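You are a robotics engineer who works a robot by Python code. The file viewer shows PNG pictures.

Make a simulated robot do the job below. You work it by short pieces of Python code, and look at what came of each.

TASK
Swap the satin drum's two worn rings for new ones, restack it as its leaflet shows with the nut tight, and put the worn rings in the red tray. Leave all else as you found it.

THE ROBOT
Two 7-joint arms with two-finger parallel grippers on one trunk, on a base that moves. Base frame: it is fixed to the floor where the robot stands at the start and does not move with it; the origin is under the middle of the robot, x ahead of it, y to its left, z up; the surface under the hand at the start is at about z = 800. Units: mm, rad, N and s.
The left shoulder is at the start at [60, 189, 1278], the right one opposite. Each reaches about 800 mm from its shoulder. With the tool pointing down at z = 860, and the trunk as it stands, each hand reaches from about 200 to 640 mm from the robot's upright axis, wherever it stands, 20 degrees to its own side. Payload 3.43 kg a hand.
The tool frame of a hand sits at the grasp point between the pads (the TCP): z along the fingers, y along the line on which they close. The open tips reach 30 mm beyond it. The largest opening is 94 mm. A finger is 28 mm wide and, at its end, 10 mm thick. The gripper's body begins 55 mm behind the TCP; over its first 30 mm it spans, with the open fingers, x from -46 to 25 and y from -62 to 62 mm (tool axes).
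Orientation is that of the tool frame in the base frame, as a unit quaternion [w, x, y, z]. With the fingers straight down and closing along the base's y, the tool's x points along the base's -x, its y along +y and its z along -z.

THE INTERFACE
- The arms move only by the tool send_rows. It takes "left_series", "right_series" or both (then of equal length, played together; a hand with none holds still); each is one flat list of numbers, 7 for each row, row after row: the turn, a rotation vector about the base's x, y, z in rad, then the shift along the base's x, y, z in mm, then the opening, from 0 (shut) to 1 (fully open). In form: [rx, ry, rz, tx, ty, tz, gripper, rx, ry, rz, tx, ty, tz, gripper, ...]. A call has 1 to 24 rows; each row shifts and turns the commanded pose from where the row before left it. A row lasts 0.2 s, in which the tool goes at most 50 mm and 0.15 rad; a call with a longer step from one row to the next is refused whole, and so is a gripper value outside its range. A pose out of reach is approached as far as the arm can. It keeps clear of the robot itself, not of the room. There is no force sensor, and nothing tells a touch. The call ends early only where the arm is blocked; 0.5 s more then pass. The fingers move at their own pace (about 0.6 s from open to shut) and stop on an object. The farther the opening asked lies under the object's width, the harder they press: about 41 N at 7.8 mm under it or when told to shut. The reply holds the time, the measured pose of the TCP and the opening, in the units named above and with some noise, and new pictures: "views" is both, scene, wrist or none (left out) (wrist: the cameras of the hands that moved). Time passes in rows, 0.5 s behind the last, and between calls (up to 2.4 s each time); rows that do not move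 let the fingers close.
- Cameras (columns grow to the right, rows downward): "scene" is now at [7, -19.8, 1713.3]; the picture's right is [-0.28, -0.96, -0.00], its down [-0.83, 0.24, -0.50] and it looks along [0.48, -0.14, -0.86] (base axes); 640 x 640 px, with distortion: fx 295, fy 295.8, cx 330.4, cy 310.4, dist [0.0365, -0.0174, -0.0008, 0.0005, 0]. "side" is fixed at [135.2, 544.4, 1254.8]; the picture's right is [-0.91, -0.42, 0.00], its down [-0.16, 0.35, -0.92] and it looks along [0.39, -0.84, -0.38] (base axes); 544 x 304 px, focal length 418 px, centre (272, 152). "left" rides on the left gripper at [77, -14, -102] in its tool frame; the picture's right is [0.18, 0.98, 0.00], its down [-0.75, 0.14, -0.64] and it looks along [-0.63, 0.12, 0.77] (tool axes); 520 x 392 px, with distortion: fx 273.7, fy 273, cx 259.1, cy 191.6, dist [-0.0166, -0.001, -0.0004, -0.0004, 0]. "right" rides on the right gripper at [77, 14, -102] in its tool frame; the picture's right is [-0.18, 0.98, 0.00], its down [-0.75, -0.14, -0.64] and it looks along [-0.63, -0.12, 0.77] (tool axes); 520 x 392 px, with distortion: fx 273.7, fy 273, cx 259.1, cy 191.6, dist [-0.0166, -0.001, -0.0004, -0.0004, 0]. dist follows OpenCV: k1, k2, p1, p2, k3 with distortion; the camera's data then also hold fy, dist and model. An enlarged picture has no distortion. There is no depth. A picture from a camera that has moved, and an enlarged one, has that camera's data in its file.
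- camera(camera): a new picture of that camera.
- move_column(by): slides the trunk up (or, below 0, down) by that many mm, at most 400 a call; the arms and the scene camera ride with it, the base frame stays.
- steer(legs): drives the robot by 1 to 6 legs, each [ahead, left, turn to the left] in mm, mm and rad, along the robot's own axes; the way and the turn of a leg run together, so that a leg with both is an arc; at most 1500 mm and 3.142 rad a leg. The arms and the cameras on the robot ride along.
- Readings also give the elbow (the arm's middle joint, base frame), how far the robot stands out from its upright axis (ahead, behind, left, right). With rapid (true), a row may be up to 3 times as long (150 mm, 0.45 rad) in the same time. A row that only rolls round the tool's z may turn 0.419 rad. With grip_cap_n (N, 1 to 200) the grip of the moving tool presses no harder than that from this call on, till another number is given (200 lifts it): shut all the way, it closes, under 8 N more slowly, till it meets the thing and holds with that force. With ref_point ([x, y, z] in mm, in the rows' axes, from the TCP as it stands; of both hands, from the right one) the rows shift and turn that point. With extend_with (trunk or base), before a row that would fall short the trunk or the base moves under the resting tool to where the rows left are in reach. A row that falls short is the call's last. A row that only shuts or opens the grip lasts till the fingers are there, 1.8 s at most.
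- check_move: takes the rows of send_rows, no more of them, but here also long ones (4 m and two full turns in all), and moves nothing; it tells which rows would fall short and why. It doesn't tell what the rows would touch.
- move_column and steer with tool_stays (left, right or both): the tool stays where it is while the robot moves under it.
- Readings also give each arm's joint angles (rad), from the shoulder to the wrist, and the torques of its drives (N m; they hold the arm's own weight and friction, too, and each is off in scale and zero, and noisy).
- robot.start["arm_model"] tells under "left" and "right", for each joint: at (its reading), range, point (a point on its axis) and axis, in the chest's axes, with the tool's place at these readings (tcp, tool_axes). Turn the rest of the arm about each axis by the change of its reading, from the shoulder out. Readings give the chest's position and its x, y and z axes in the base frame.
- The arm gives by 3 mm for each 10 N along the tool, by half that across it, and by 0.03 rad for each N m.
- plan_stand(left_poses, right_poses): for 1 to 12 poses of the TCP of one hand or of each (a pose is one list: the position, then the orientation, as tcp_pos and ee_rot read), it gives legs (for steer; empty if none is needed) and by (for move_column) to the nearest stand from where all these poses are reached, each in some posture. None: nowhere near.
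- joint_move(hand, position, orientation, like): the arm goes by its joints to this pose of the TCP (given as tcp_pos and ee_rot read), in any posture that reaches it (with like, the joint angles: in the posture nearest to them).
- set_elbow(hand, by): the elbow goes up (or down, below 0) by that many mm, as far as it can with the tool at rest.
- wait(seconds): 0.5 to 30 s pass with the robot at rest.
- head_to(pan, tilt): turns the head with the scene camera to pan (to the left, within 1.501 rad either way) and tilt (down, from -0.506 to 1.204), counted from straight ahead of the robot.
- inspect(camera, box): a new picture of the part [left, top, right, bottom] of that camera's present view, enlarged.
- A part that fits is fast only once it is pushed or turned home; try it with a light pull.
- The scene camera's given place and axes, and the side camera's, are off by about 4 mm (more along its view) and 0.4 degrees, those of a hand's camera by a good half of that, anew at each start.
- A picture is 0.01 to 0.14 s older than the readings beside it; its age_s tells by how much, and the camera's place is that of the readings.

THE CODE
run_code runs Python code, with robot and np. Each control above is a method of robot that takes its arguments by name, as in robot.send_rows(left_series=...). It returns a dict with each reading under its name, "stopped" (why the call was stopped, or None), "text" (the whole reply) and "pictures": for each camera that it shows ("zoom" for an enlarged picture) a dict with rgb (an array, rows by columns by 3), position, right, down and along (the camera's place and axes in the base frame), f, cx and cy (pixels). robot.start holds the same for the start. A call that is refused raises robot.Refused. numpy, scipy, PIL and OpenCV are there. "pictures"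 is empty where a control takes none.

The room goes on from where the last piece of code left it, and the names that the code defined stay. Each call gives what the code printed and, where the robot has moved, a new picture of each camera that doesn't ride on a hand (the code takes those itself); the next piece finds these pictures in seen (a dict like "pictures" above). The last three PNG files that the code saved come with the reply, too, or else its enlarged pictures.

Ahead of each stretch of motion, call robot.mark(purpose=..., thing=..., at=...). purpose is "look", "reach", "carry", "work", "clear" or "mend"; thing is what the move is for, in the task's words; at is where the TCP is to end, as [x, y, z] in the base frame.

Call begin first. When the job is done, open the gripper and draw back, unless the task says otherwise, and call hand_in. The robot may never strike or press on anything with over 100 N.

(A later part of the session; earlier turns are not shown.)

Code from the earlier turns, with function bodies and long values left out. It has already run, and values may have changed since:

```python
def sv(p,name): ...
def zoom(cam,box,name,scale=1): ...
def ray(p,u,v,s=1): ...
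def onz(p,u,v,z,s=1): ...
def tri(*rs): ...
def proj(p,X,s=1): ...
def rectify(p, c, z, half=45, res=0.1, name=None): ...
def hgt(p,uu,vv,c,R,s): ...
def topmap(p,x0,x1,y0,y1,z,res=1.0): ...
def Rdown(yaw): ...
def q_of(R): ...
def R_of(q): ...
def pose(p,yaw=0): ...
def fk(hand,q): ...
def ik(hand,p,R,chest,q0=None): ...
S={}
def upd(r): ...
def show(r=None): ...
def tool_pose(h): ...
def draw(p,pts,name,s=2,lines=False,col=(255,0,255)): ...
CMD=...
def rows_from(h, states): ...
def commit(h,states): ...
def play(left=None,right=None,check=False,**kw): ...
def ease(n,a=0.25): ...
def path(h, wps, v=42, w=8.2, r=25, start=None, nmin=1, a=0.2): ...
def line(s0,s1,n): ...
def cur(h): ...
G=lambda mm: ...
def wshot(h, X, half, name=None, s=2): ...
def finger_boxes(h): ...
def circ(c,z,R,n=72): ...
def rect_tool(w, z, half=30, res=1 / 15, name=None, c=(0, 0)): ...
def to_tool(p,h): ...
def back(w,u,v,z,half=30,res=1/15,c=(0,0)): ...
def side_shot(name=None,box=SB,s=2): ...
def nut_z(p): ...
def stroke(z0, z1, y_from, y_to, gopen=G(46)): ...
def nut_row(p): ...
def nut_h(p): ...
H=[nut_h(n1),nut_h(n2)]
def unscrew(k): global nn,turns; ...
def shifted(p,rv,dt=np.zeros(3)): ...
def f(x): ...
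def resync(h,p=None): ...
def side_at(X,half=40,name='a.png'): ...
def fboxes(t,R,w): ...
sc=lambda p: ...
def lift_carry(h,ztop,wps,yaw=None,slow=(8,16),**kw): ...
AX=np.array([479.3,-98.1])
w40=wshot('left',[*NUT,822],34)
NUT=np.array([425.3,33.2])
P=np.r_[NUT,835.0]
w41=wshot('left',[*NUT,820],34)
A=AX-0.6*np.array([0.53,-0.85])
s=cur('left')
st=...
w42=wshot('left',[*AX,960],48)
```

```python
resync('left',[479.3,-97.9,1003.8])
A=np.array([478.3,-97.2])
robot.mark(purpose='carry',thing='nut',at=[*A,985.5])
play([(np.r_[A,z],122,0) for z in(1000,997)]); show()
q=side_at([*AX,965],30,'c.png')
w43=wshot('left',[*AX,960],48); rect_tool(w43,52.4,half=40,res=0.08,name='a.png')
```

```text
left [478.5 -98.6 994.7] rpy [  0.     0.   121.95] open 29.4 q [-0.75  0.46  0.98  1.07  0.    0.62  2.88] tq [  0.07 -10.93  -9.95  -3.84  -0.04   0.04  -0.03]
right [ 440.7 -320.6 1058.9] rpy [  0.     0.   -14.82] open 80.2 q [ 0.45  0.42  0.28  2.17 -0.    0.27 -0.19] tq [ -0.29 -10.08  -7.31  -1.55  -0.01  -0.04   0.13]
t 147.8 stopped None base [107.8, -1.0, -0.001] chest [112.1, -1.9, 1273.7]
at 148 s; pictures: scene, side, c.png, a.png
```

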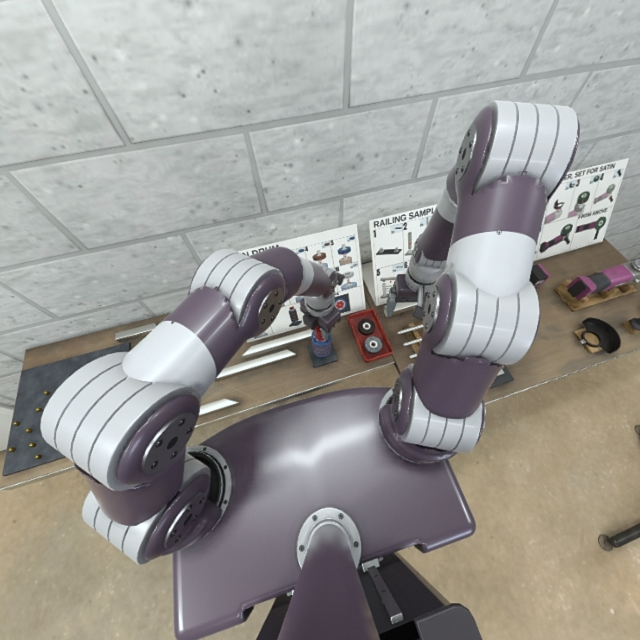

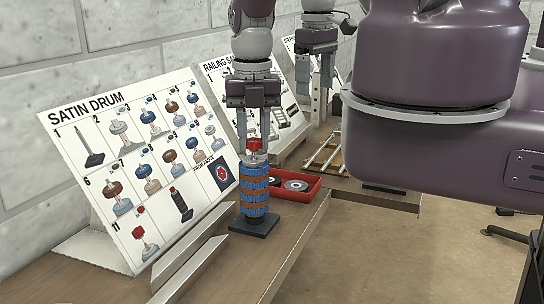

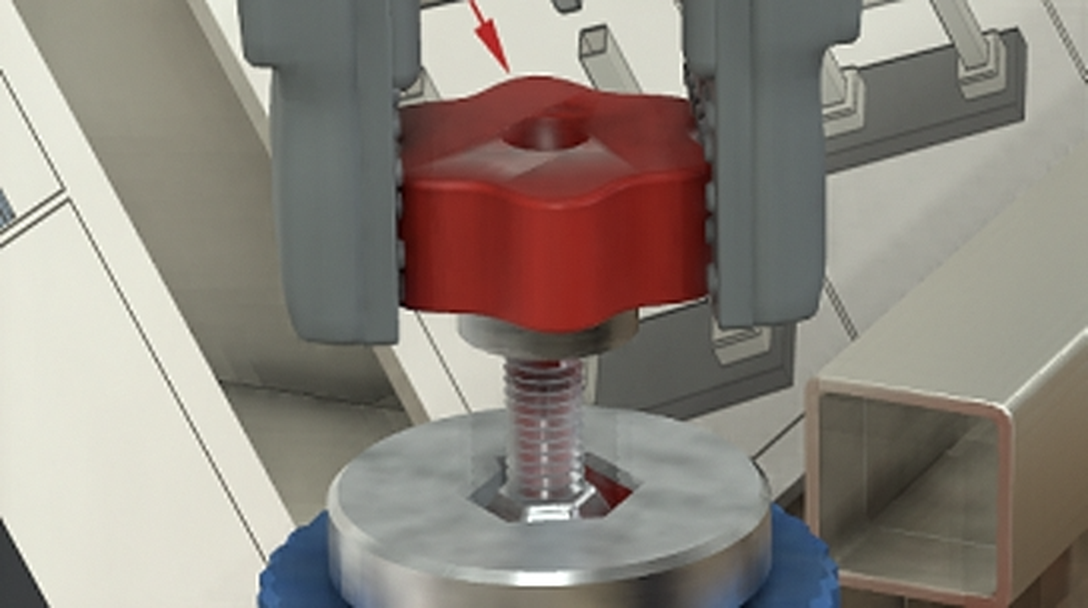

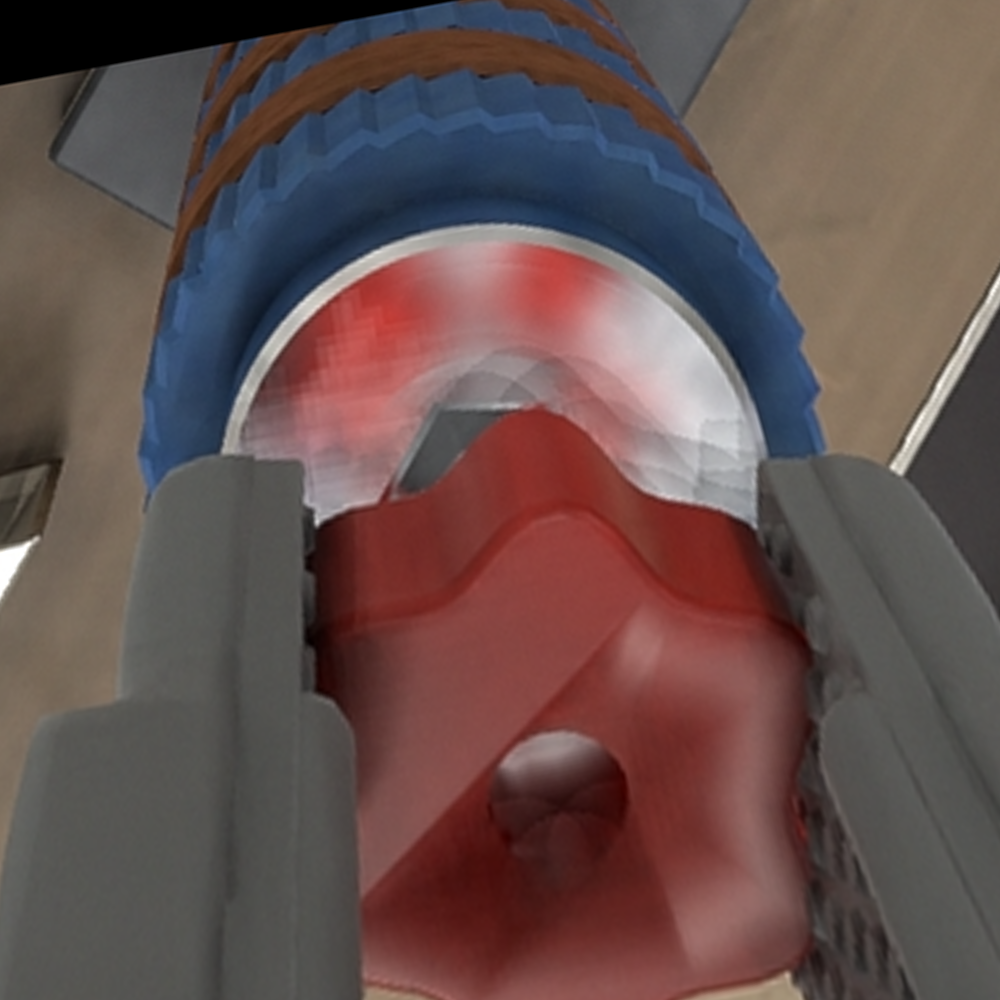

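```python
A=A+[0.05,0.7]
play([(np.r_[A,z],122,0) for z in(996,993.5,991,989)]); show()
q=side_at([*AX,965],30,'c.png')
```

```text
left [478.1 -97.4 987.2] rpy [ -0.01   0.26 121.95] open 29.4 q [-0.75  0.48  0.99  1.07  0.    0.6   2.88] tq [  0.24 -10.06  -9.05  -3.17  -0.18   0.24   0.06]
right [ 440.7 -320.6 1058.9] rpy [  0.     0.   -14.82] open 80.2 q [ 0.45  0.42  0.28  2.17 -0.    0.27 -0.19] tq [ -0.24 -10.06  -7.37  -1.56  -0.02  -0.08   0.13]
t 148.9 stopped None base [107.8, -1.0, -0.001] chest [112.2, -2.2, 1272.6]
at 149 s; pictures: scene, side, c.png
```

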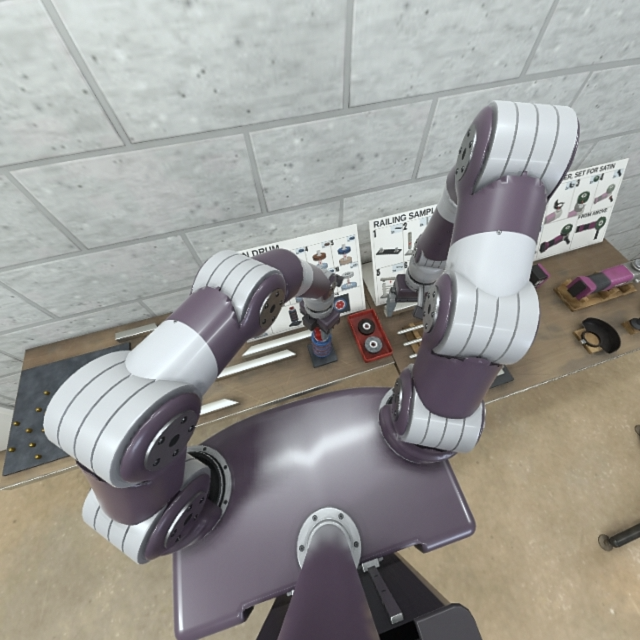

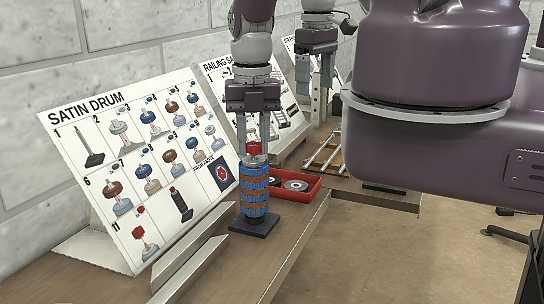

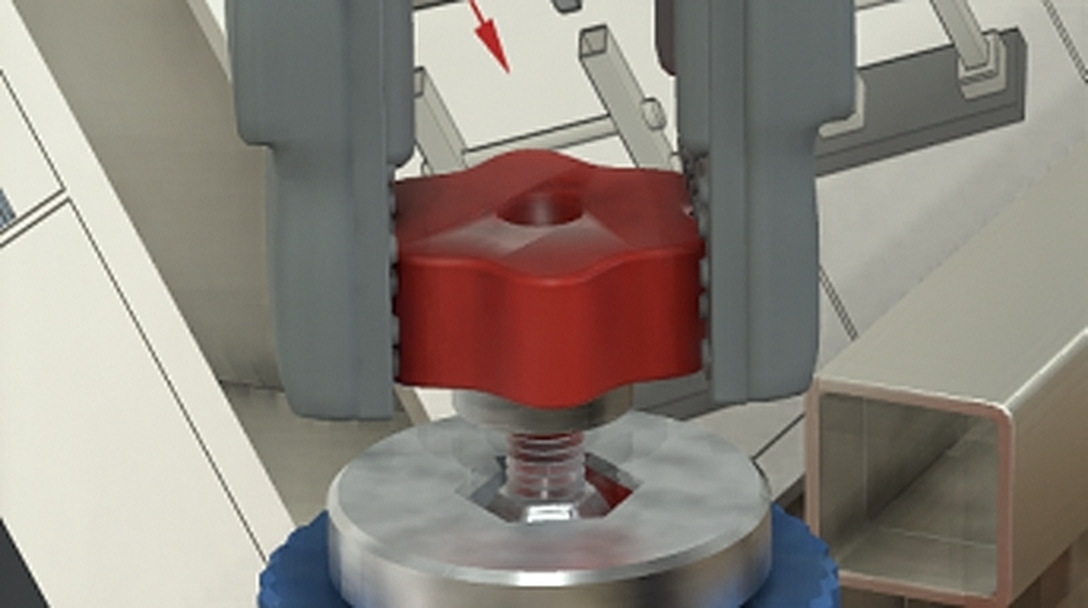

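```python
H0=H[0]-1.25*330/360
def gap(name='b.png'):
    p=side_shot(name); im=p['rgb'].astype(float)[:,258:268].mean(1); red=im[:,0]-(im[:,1]+im[:,2])/2
    k=np.where(red>45)[0][0]+60
    while red[k]>25: k+=1
    f=(red[k-1]-25)/(red[k-1]-red[k])
    return hgt(p,263,k-1+f,np.array([478.6,-98.5]),18,1)-H0
print(np.array(H)-H0); g=gap(); print('gap',g)
z=CMD['left']['p'][2]-(g-5.0)-1.5
play([(np.r_[A,z+2.2],122,0),(np.r_[A,z],122,0)]); show(); print('gap',gap())
```

```text
[1.15 2.14 3.19 4.21 6.32]
gap 8.65294084724826
left [479.2 -97.1 984.5] rpy [  0.19   0.37 122.  ] open 29.4 q [-0.75  0.49  0.99  1.06  0.01  0.59  2.87] tq [ 1.17 -8.35 -7.74 -2.36 -0.25  0.45 -0.09]
right [ 441.3 -320.8 1059.3] rpy [ -0.01   0.11 -14.82] open 80.2 q [ 0.45  0.42  0.28  2.17 -0.    0.27 -0.19] tq [-0.13 -9.83 -7.08 -1.37 -0.02 -0.12  0.14]
t 149.5 stopped None base [107.8, -1.0, -0.001] chest [112.7, -2.6, 1272.6]
gap 4.932003013983376
at 150 s; pictures: scene, side, b.png
```

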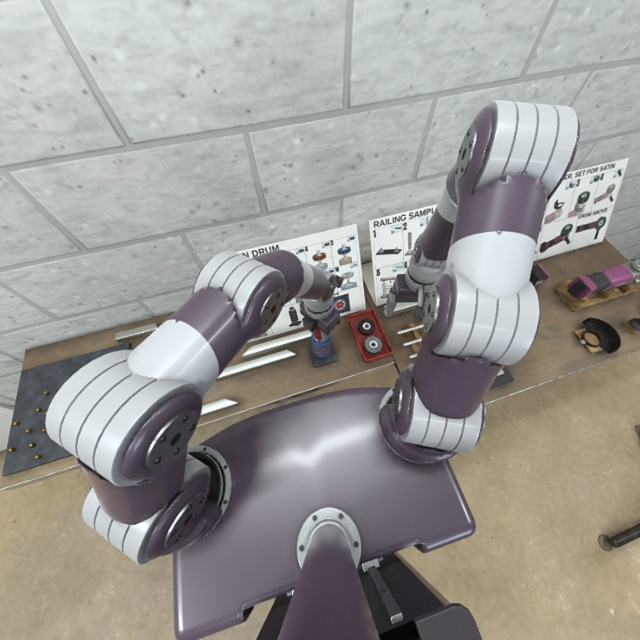

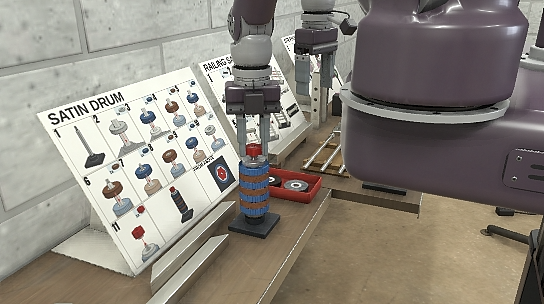

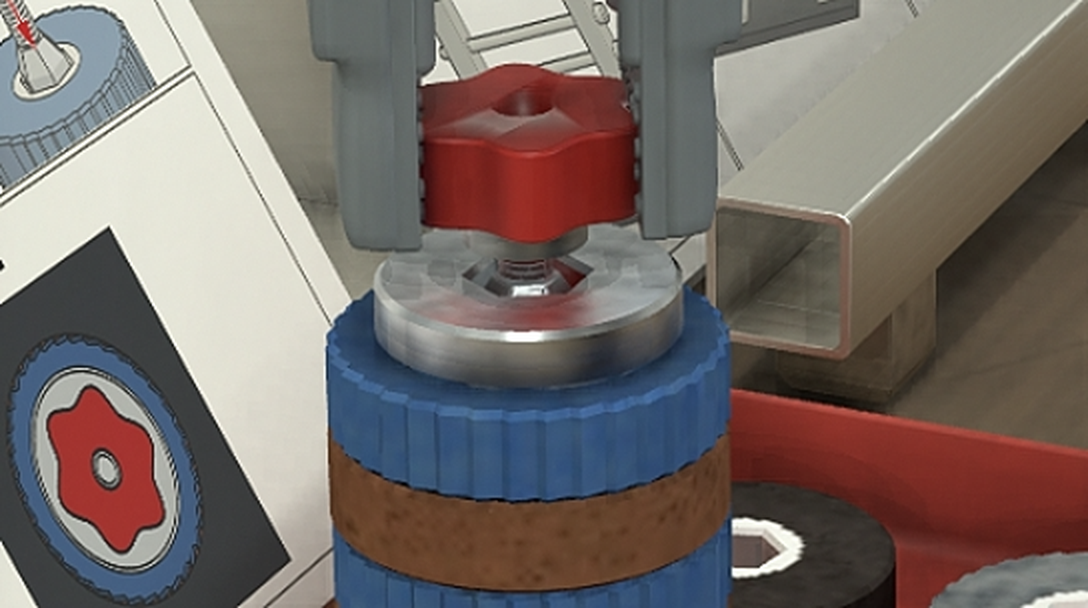

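```python
toolx=lambda yaw: -np.array([np.cos(np.radians(yaw)),np.sin(np.radians(yaw))])
s=cur('left'); N=s[0][:2]+0.6*toolx(122); C=N+[0.1,-0.8]; print(N,C)
robot.mark(purpose='work',thing='nut',at=[*C,s[0][2]-1.04])
st=[]
for k in range(1,14):
    y=122-300*k/13; st.append((np.r_[N+(C-N)*min(1,k/4)-0.6*toolx(y),s[0][2]-1.04*k/13],y,0))
play(st); show()
side_shot('a.png')
w44=wshot('left',[*AX,960],34); rect_tool(w44,14.2,name='c.png')
```

```text
[478.67 -97.01] [478.77 -97.81]
left [478.7 -98.3 983.1] rpy [   0.      0.23 -177.82] open 29.3 q [-0.75  0.5   0.98  1.06 -0.01  0.59 -2.35] tq [-1.38 -8.08 -6.84 -2.14  0.27  0.06 -0.08]
right [ 441.2 -320.  1059.7] rpy [  0.     0.   -14.82] open 80.2 q [ 0.45  0.44  0.26  2.18 -0.    0.26 -0.19] tq [-0.29 -9.65 -7.32 -1.82 -0.01  0.    0.12]
t 152.6 stopped None base [107.8, -0.9, -0.001] chest [111.1, -0.5, 1273.3]
at 153 s; pictures: scene, side, a.png, c.png
```

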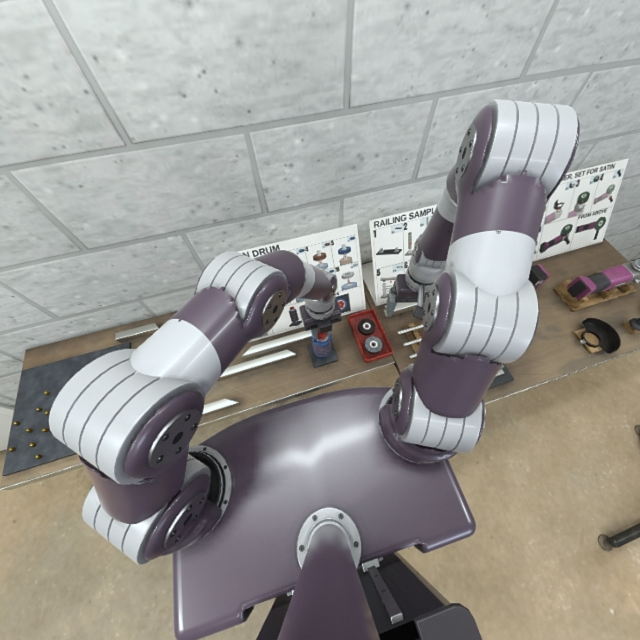

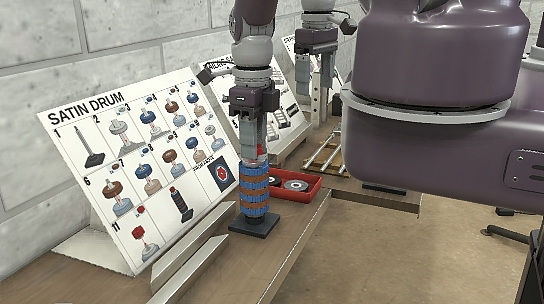

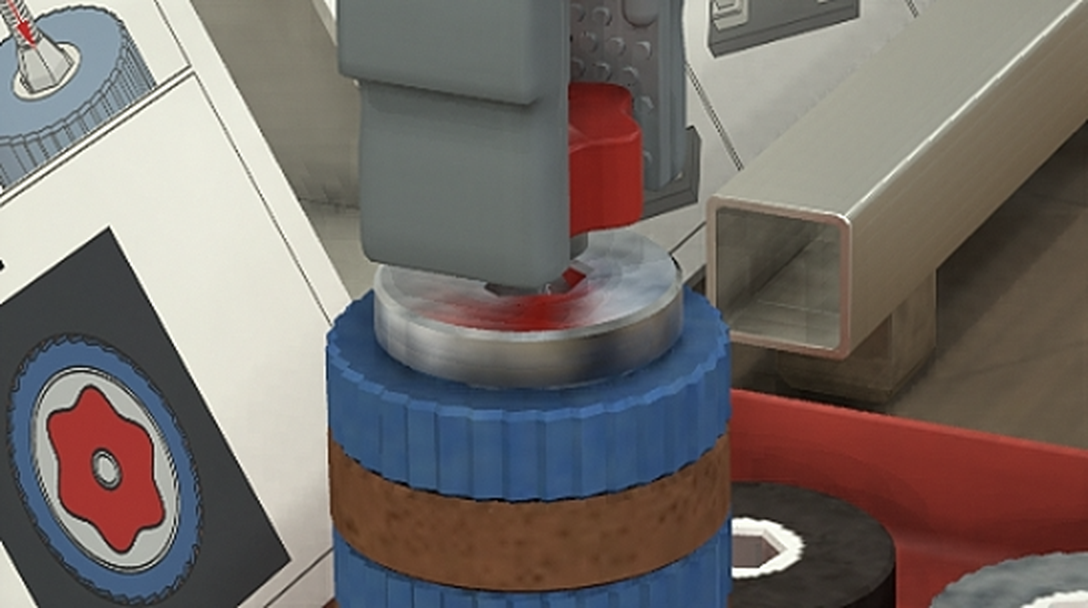

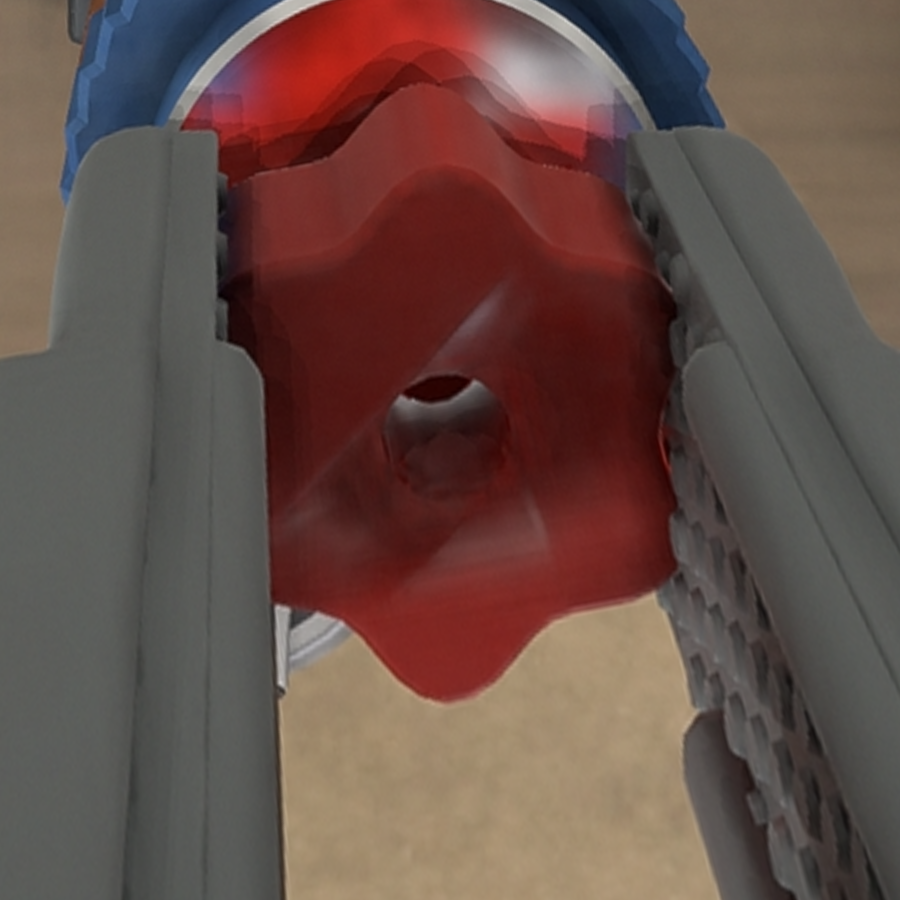

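```python
def wind_back(z0,y_to=122,gopen=G(46)):
    s=cur('left'); st=[(s[0],s[1],gopen)]
    n=int(np.ceil(abs(y_to-s[1])/23.9))
    st+=line(st[-1],(np.r_[C,z0],y_to,gopen),n)
    play(st)
def grip_turn(y_to,dz):
    s=cur('left'); st=[(s[0],s[1],0)]
    n=int(np.ceil(abs(y_to-s[1])/23.9))
    st+=line(st[-1],(s[0]+[0,0,dz],y_to,0),n)
    play(st)
C=np.array([478.9,-98.0]); g=3.9
for i in range(3):
    robot.mark(purpose='work',thing='nut',at=[*C,978.8+g-1.04])
    wind_back(978.8+g); g=gap(); print('gap',round(g,2),S['left_tcp_pos'],CMD['left']['p'])
    e=S['left_tcp_pos'][2]-CMD['left']['p'][2]; CMD['left']['p'][2]+=0.5*e
    if abs(g-(3.89-1.04*i))>0.45: print('unexpected'); break
    grip_turn(-178,-1.04); g-=1.04; show()
side_shot('a.png')
```

```text
gap 3.85 [478.4, -99.1, 981.6] [478.9 -98.  982.7]
left [479.4 -98.2 980.4] rpy [   0.11   -0.12 -178.17] open 29.4 q [-0.75  0.5   1.02  1.01  0.    0.6  -2.37] tq [-1.1  -9.75 -9.22 -3.28  0.31  0.04 -0.03]
right [ 441.5 -320.2 1059.5] rpy [  0.     0.   -14.82] open 80.2 q [ 0.45  0.48  0.2   2.22 -0.    0.25 -0.19] tq [ -0.09 -10.56  -6.91  -1.25   0.    -0.06   0.1 ]
t 159.6 stopped None base [107.8, -0.9, -0.001] chest [112.0, -0.4, 1275.8]
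gap 2.83 [478.9, -98.1, 979.8] [478.9  -98.   981.61]
left [480.6 -99.2 978.8] rpy [  -0.11    0.23 -177.94] open 29.4 q [-0.75  0.51  1.01  1.02 -0.01  0.6  -2.35] tq [ -1.07 -10.48 -10.08  -4.08   0.29   0.15  -0.07]
right [ 441.1 -320.4 1058. ] rpy [ -0.01   0.11 -14.82] open 80.2 q [ 0.45  0.5   0.16  2.24  0.    0.24 -0.19] tq [ -0.12 -10.48  -6.96  -1.31  -0.03  -0.09   0.14]
t 166.6 stopped None base [107.8, -1.0, -0.001] chest [113.1, 0.1, 1276.2]
gap 1.83 [478.7, -98.1, 979.3] [478.9  -98.   980.59]
left [480.  -98.5 978.6] rpy [   0.11   -0.12 -178.05] open 29.2 q [-0.75  0.52  1.    1.02  0.01  0.6  -2.37] tq [  0.89 -11.26  -9.77  -4.02  -0.22  -0.2   -0.08]
right [ 440.8 -320.9 1058. ] rpy [  0.     0.   -14.82] open 80.2 q [ 0.45  0.52  0.12  2.26 -0.    0.24 -0.19] tq [ -0.29 -10.48  -6.91  -1.44  -0.02  -0.05   0.15]
t 173.6 stopped None base [107.8, -1.0, -0.001] chest [111.3, -1.6, 1276.4]
at 174 s; pictures: scene, side, b.png, a.png
```

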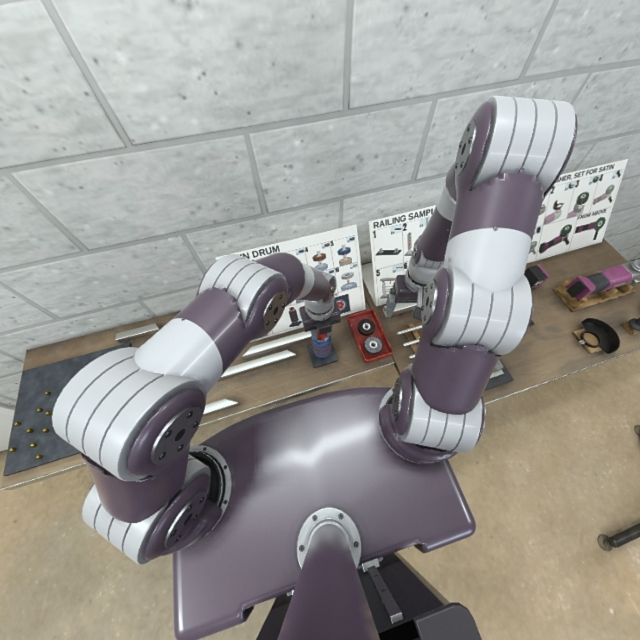

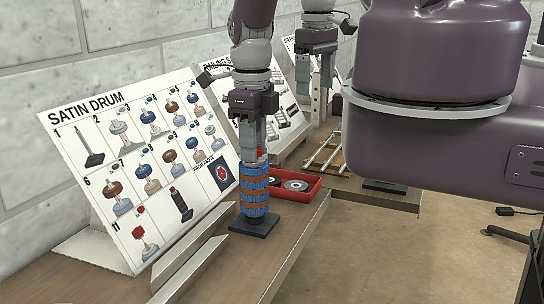

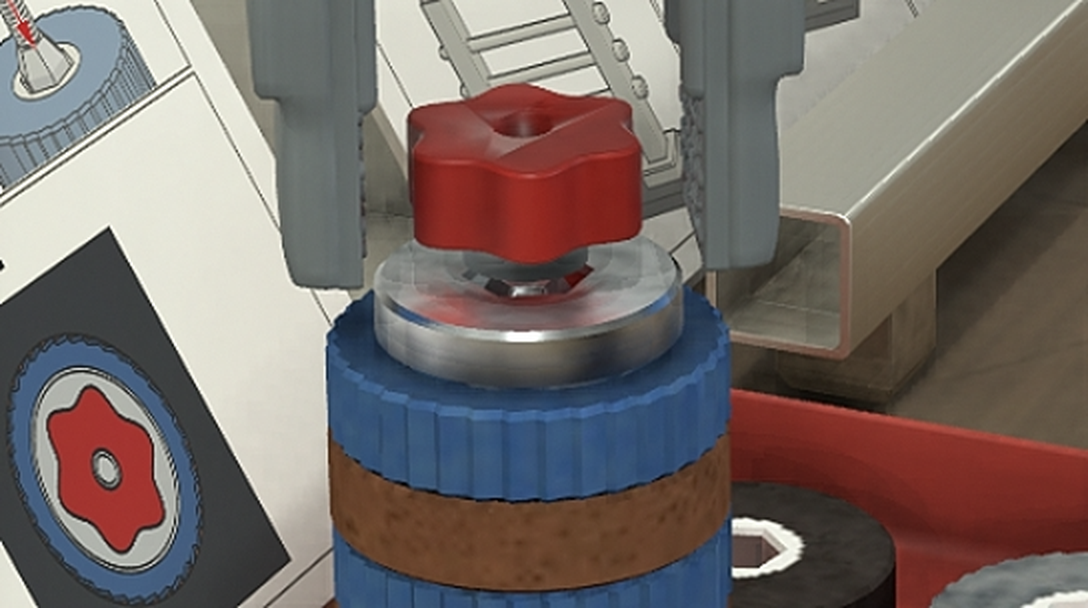

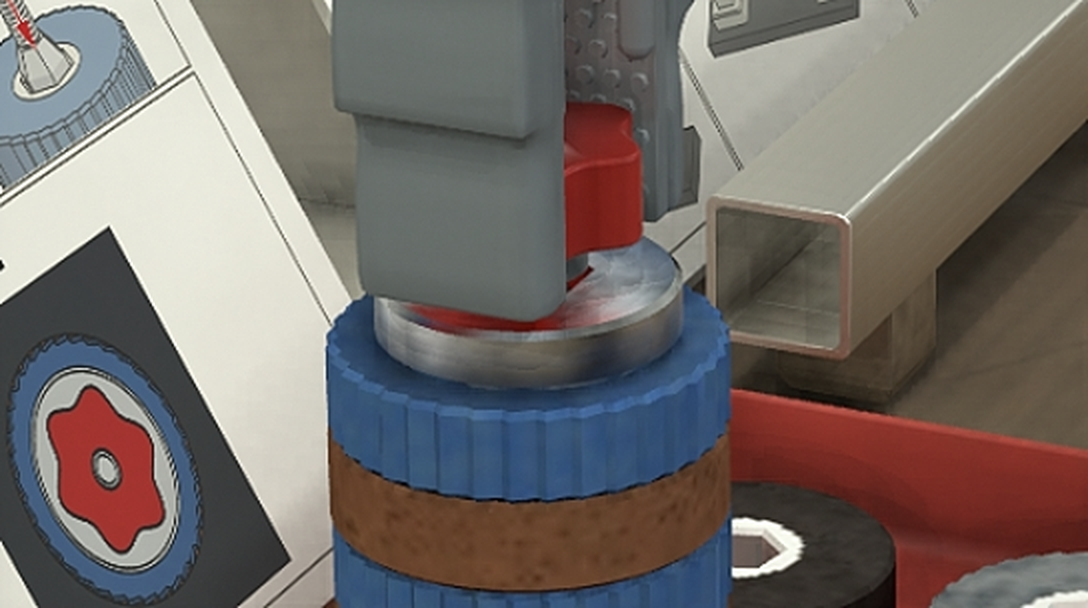

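```python
robot.mark(purpose='work',thing='nut',at=[*C,978.5])
wind_back(979.3); g=gap(); print('gap',round(g,2),S['left_tcp_pos'],CMD['left']['p'])
def yaw_err():
    R=R_of(S['left_ee_rot']); return np.degrees((R*CMD['left']['R'].inv()).as_rotvec()[2])
def rep(): print('yaw',round(CMD['left']['yaw'],1),'lag %.2f'%yaw_err(),'tq7',S['left_joint torques'][6],'open',S['left_opening'],S['left_tcp_pos'])
grip_turn(122-192,-0.67); rep()
for k in range(14):
    s=cur('left'); play([(s[0]+[0,0,-0.03],s[1]-8,0)]); rep()
    if abs(S['left_joint torques'][6])>0.3 or yaw_err()>1.2: break
zoom('side',[210,140,300,245],'a.png',2)
w45=wshot('left',[*AX,957],34); rect_tool(w45,13,name='c.png')
```

```text
gap 0.8 [480.0, -98.4, 978.9] [478.9 -98.  979.3]
yaw -70.0 lag 0.04 tq7 -0.03 open 29.3 [479.6, -98.0, 978.4]
yaw -78.0 lag 0.02 tq7 -0.08 open 29.3 [479.6, -98.0, 978.3]
yaw -86.0 lag 0.13 tq7 0.0 open 29.3 [479.7, -98.0, 978.3]
yaw -94.0 lag 0.03 tq7 0.0 open 29.3 [479.8, -98.0, 978.3]
yaw -102.0 lag -0.09 tq7 -0.04 open 29.3 [479.9, -98.0, 978.3]
yaw -110.0 lag 0.05 tq7 -0.07 open 29.3 [479.9, -98.0, 978.2]
yaw -118.0 lag 0.10 tq7 -0.05 open 29.3 [480.0, -98.1, 978.2]
yaw -126.0 lag -0.10 tq7 -0.06 open 29.3 [480.1, -98.1, 978.2]
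yaw -134.0 lag 0.16 tq7 -0.05 open 29.3 [480.1, -98.2, 978.1]
yaw -142.0 lag -0.08 tq7 -0.07 open 29.3 [480.2, -98.2, 978.1]
yaw -150.0 lag 0.38 tq7 -0.02 open 29.3 [480.2, -98.3, 978.1]
yaw -158.0 lag 0.01 tq7 -0.02 open 29.3 [480.2, -98.3, 978.1]
yaw -166.0 lag 0.14 tq7 -0.07 open 29.3 [479.7, -98.9, 978.0]
yaw -174.0 lag 2.15 tq7 -1.19 open 29.6 [479.6, -99.0, 978.0]
at 186 s; pictures: scene, side, b.png, a.png, c.png
```

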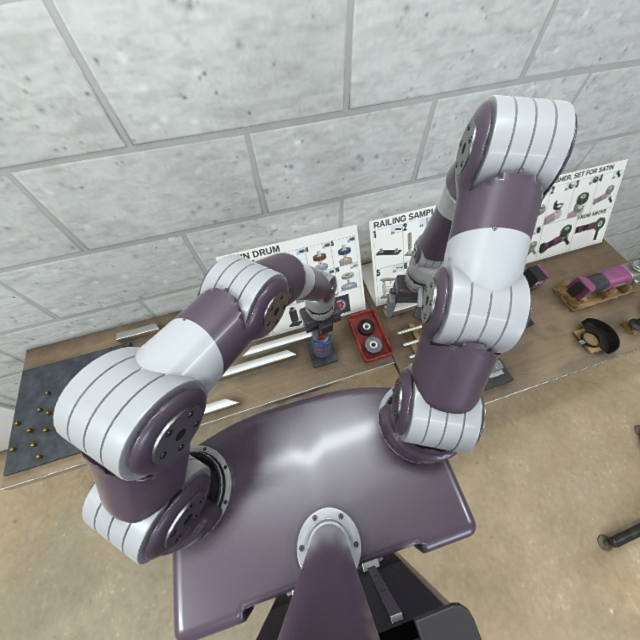

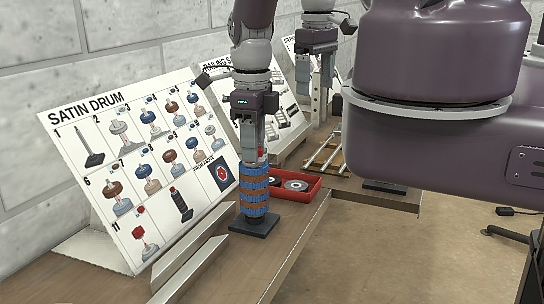

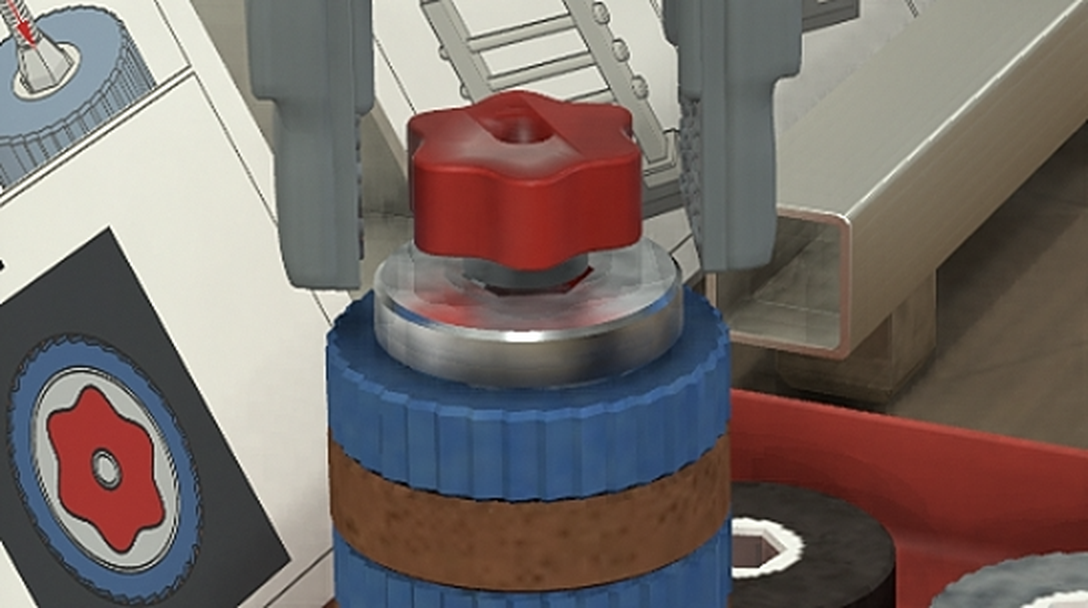

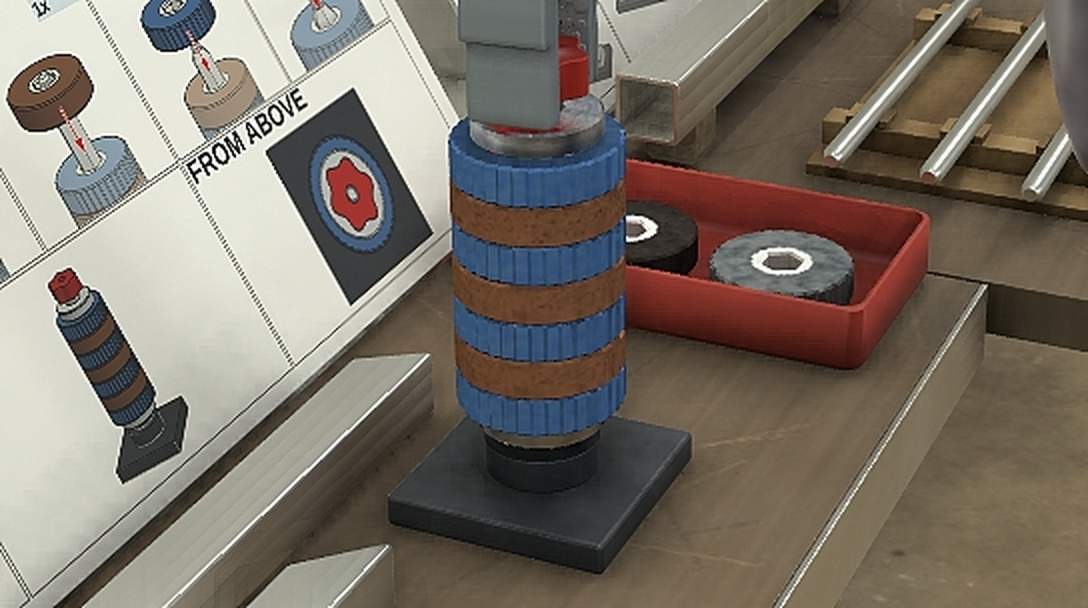

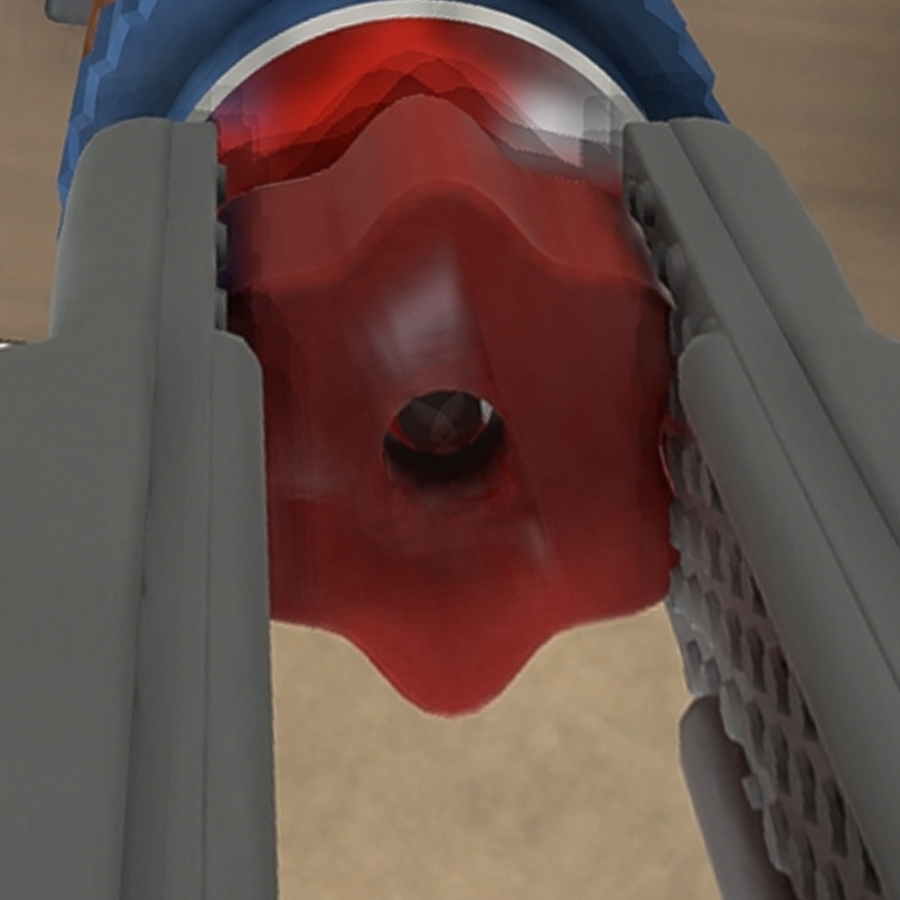

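```python
s=cur('left'); play([(s[0],s[1]-2.5,0),(s[0],s[1]-2.5,0)]); rep()
w46=wshot('left',[*AX,957],34); rect_tool(w46,13,name='c.png')
```

```text
yaw -176.5 lag 2.46 tq7 -1.3 open 29.8 [479.3, -99.1, 978.0]
at 187 s; pictures: scene, side, c.png
```

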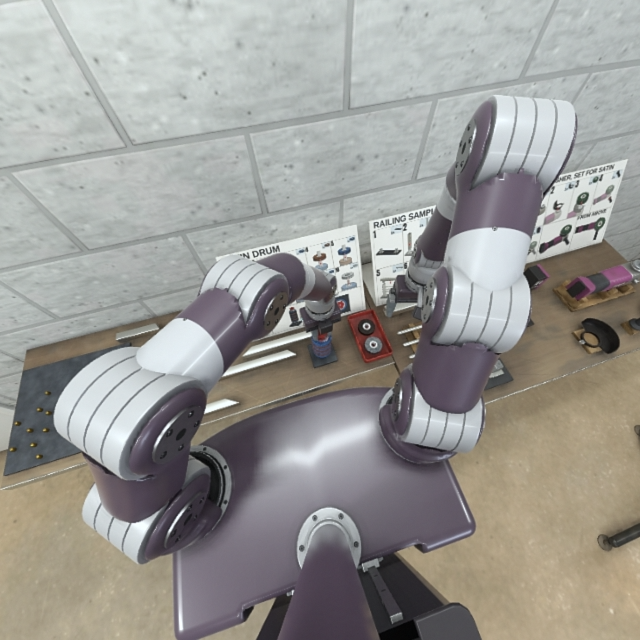

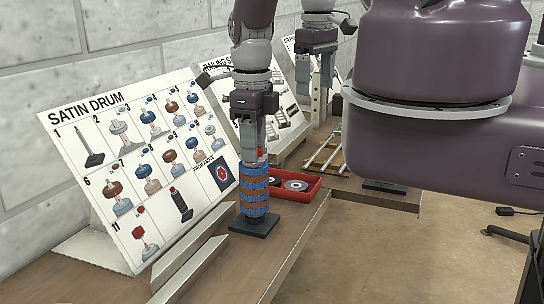

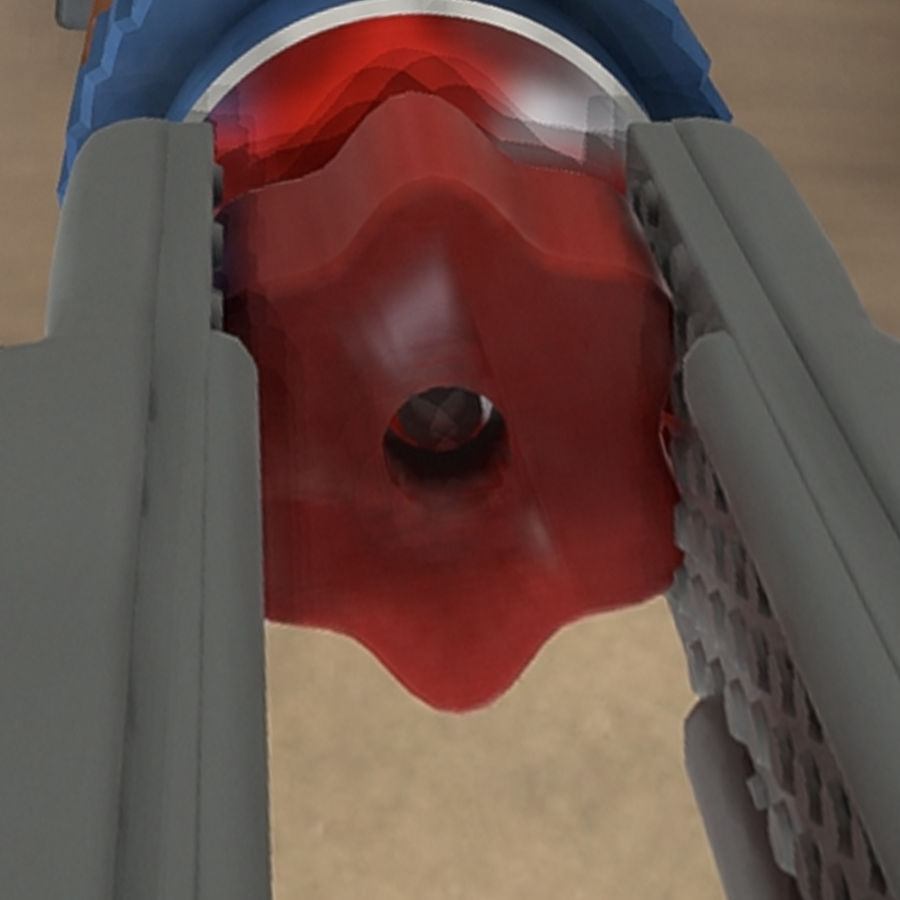

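```python
robot.mark(purpose='clear',thing='nut',at=[450,70,1090])
s=cur('left'); st=[(s[0],s[1]+2.5,G(52))]
play(st)
st=[(s[0]+[0,0,12],s[1]+2.5,G(56))]
st+=path('left',[(np.r_[s[0][:2],1040],s[1]+6,G(75)),([450,70,1090],-130,1.0)],start=st[-1],r=30)
play(st); show()
pf=zoom('side',[210,140,300,245],'a.png',2)
pg=side_shot('b.png',box=[225,135,285,186])
zoom('scene',[150,280,410,420],'c.png',1.7)
```

```text
left [ 448.7   70.5 1090.9] rpy [  -0.05   -0.1  -129.69] open 92.0 q [-0.4  -0.13  1.04  1.67  0.01  0.57 -1.87] tq [-0.1  -6.04 -9.54 -3.31 -0.12  0.14  0.02]
right [ 440.8 -320.5 1060.3] rpy [  0.     0.   -14.82] open 80.2 q [ 0.45  0.53  0.11  2.27 -0.    0.24 -0.19] tq [ -0.33 -10.6   -6.95  -1.27  -0.09  -0.1    0.17]
t 189.9 stopped None base [107.8, -1.0, -0.001] chest [111.8, -0.6, 1276.2]
at 190 s; pictures: scene, side, a.png, b.png, c.png
```

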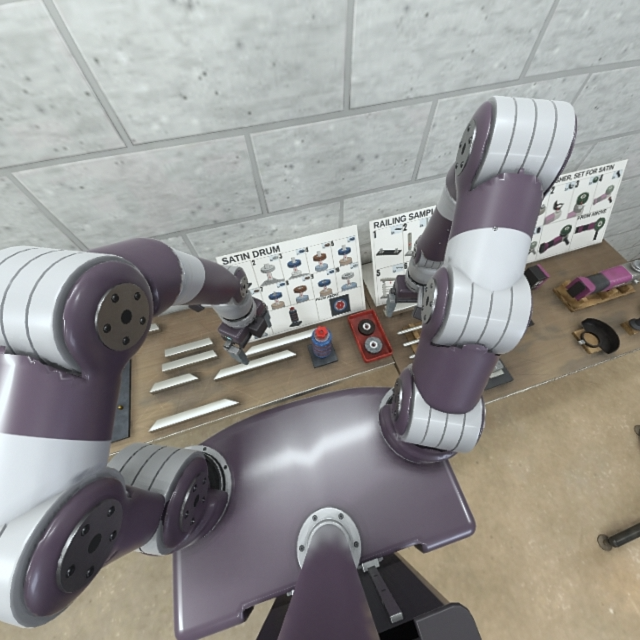

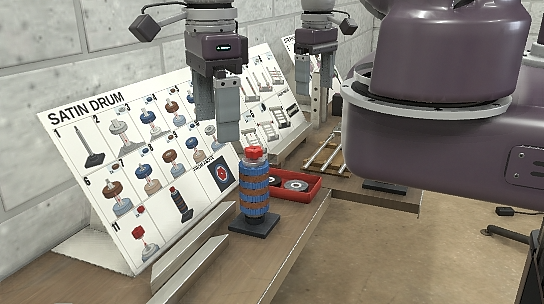

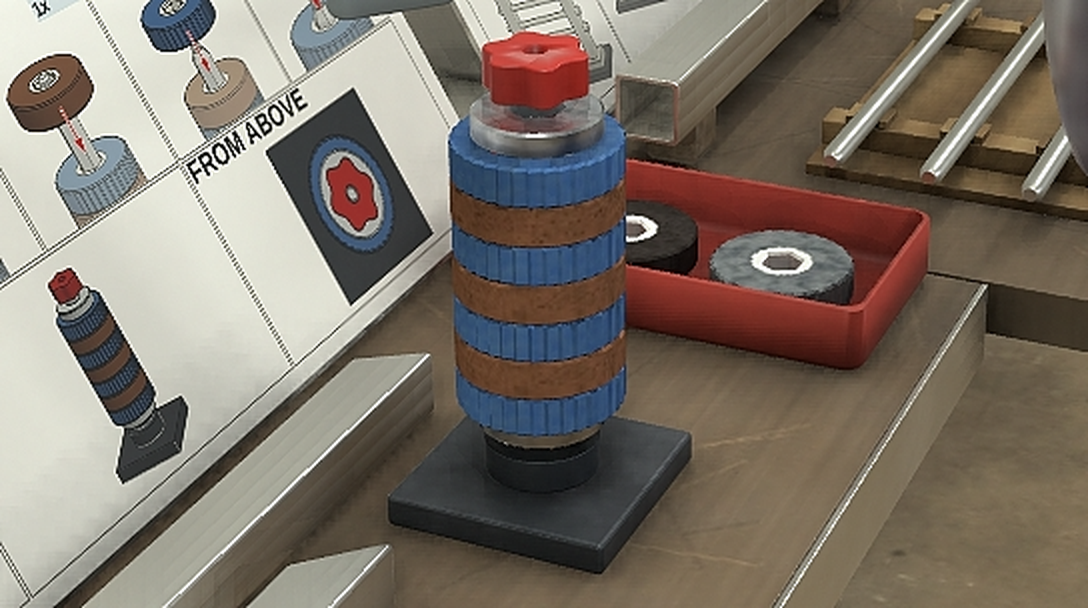

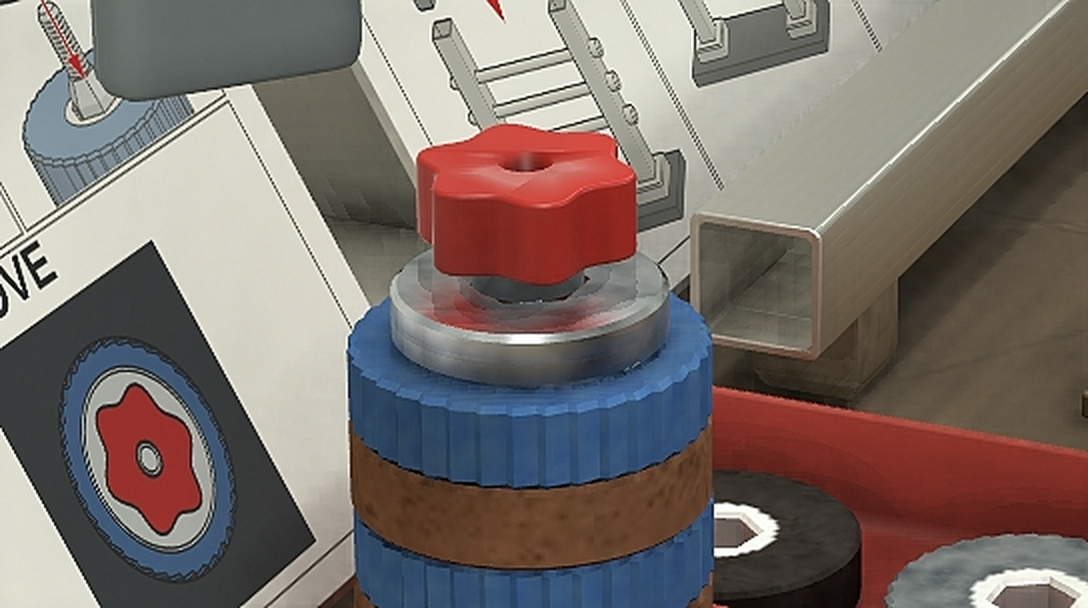

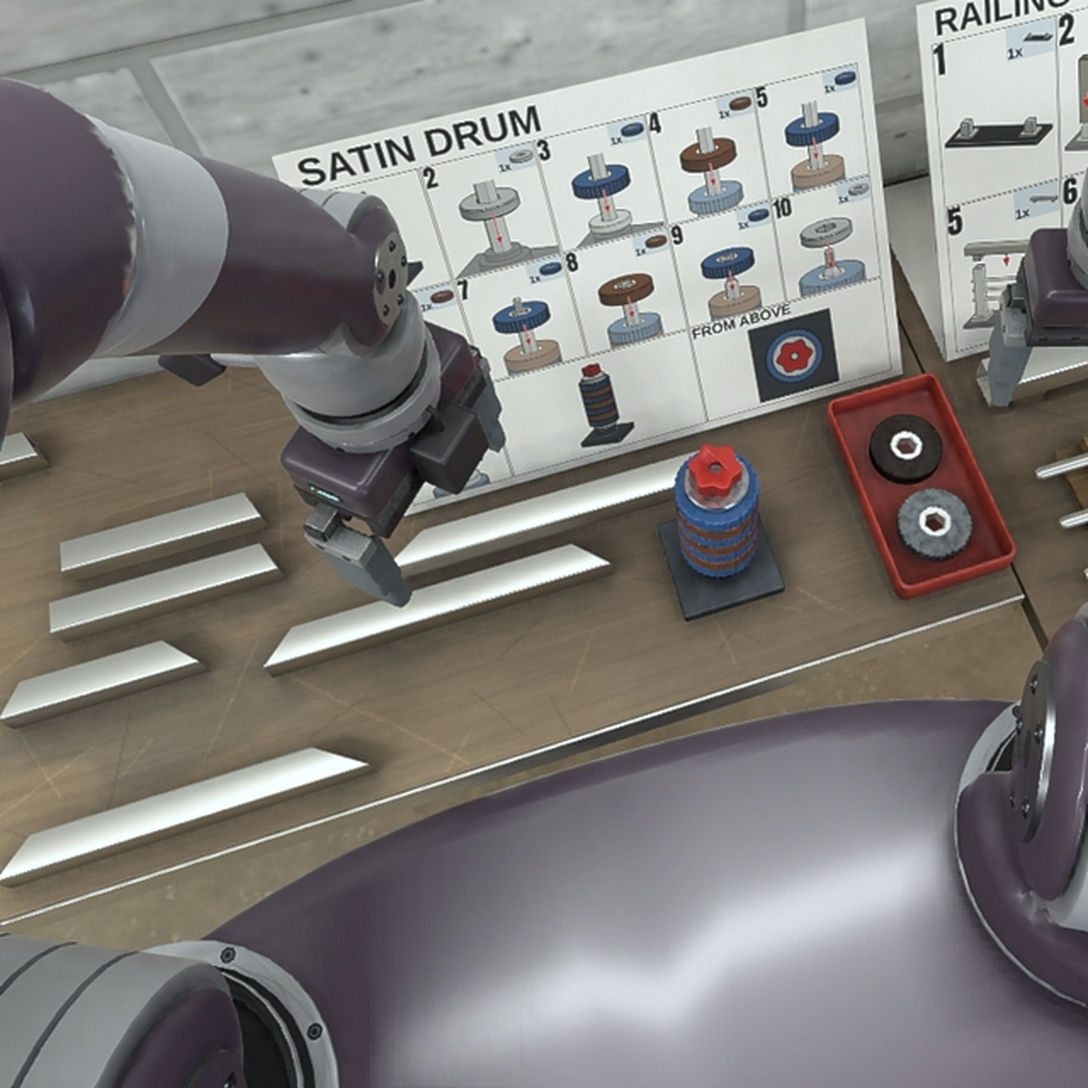

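Request:
hand_in()

```text
Handed in.
```

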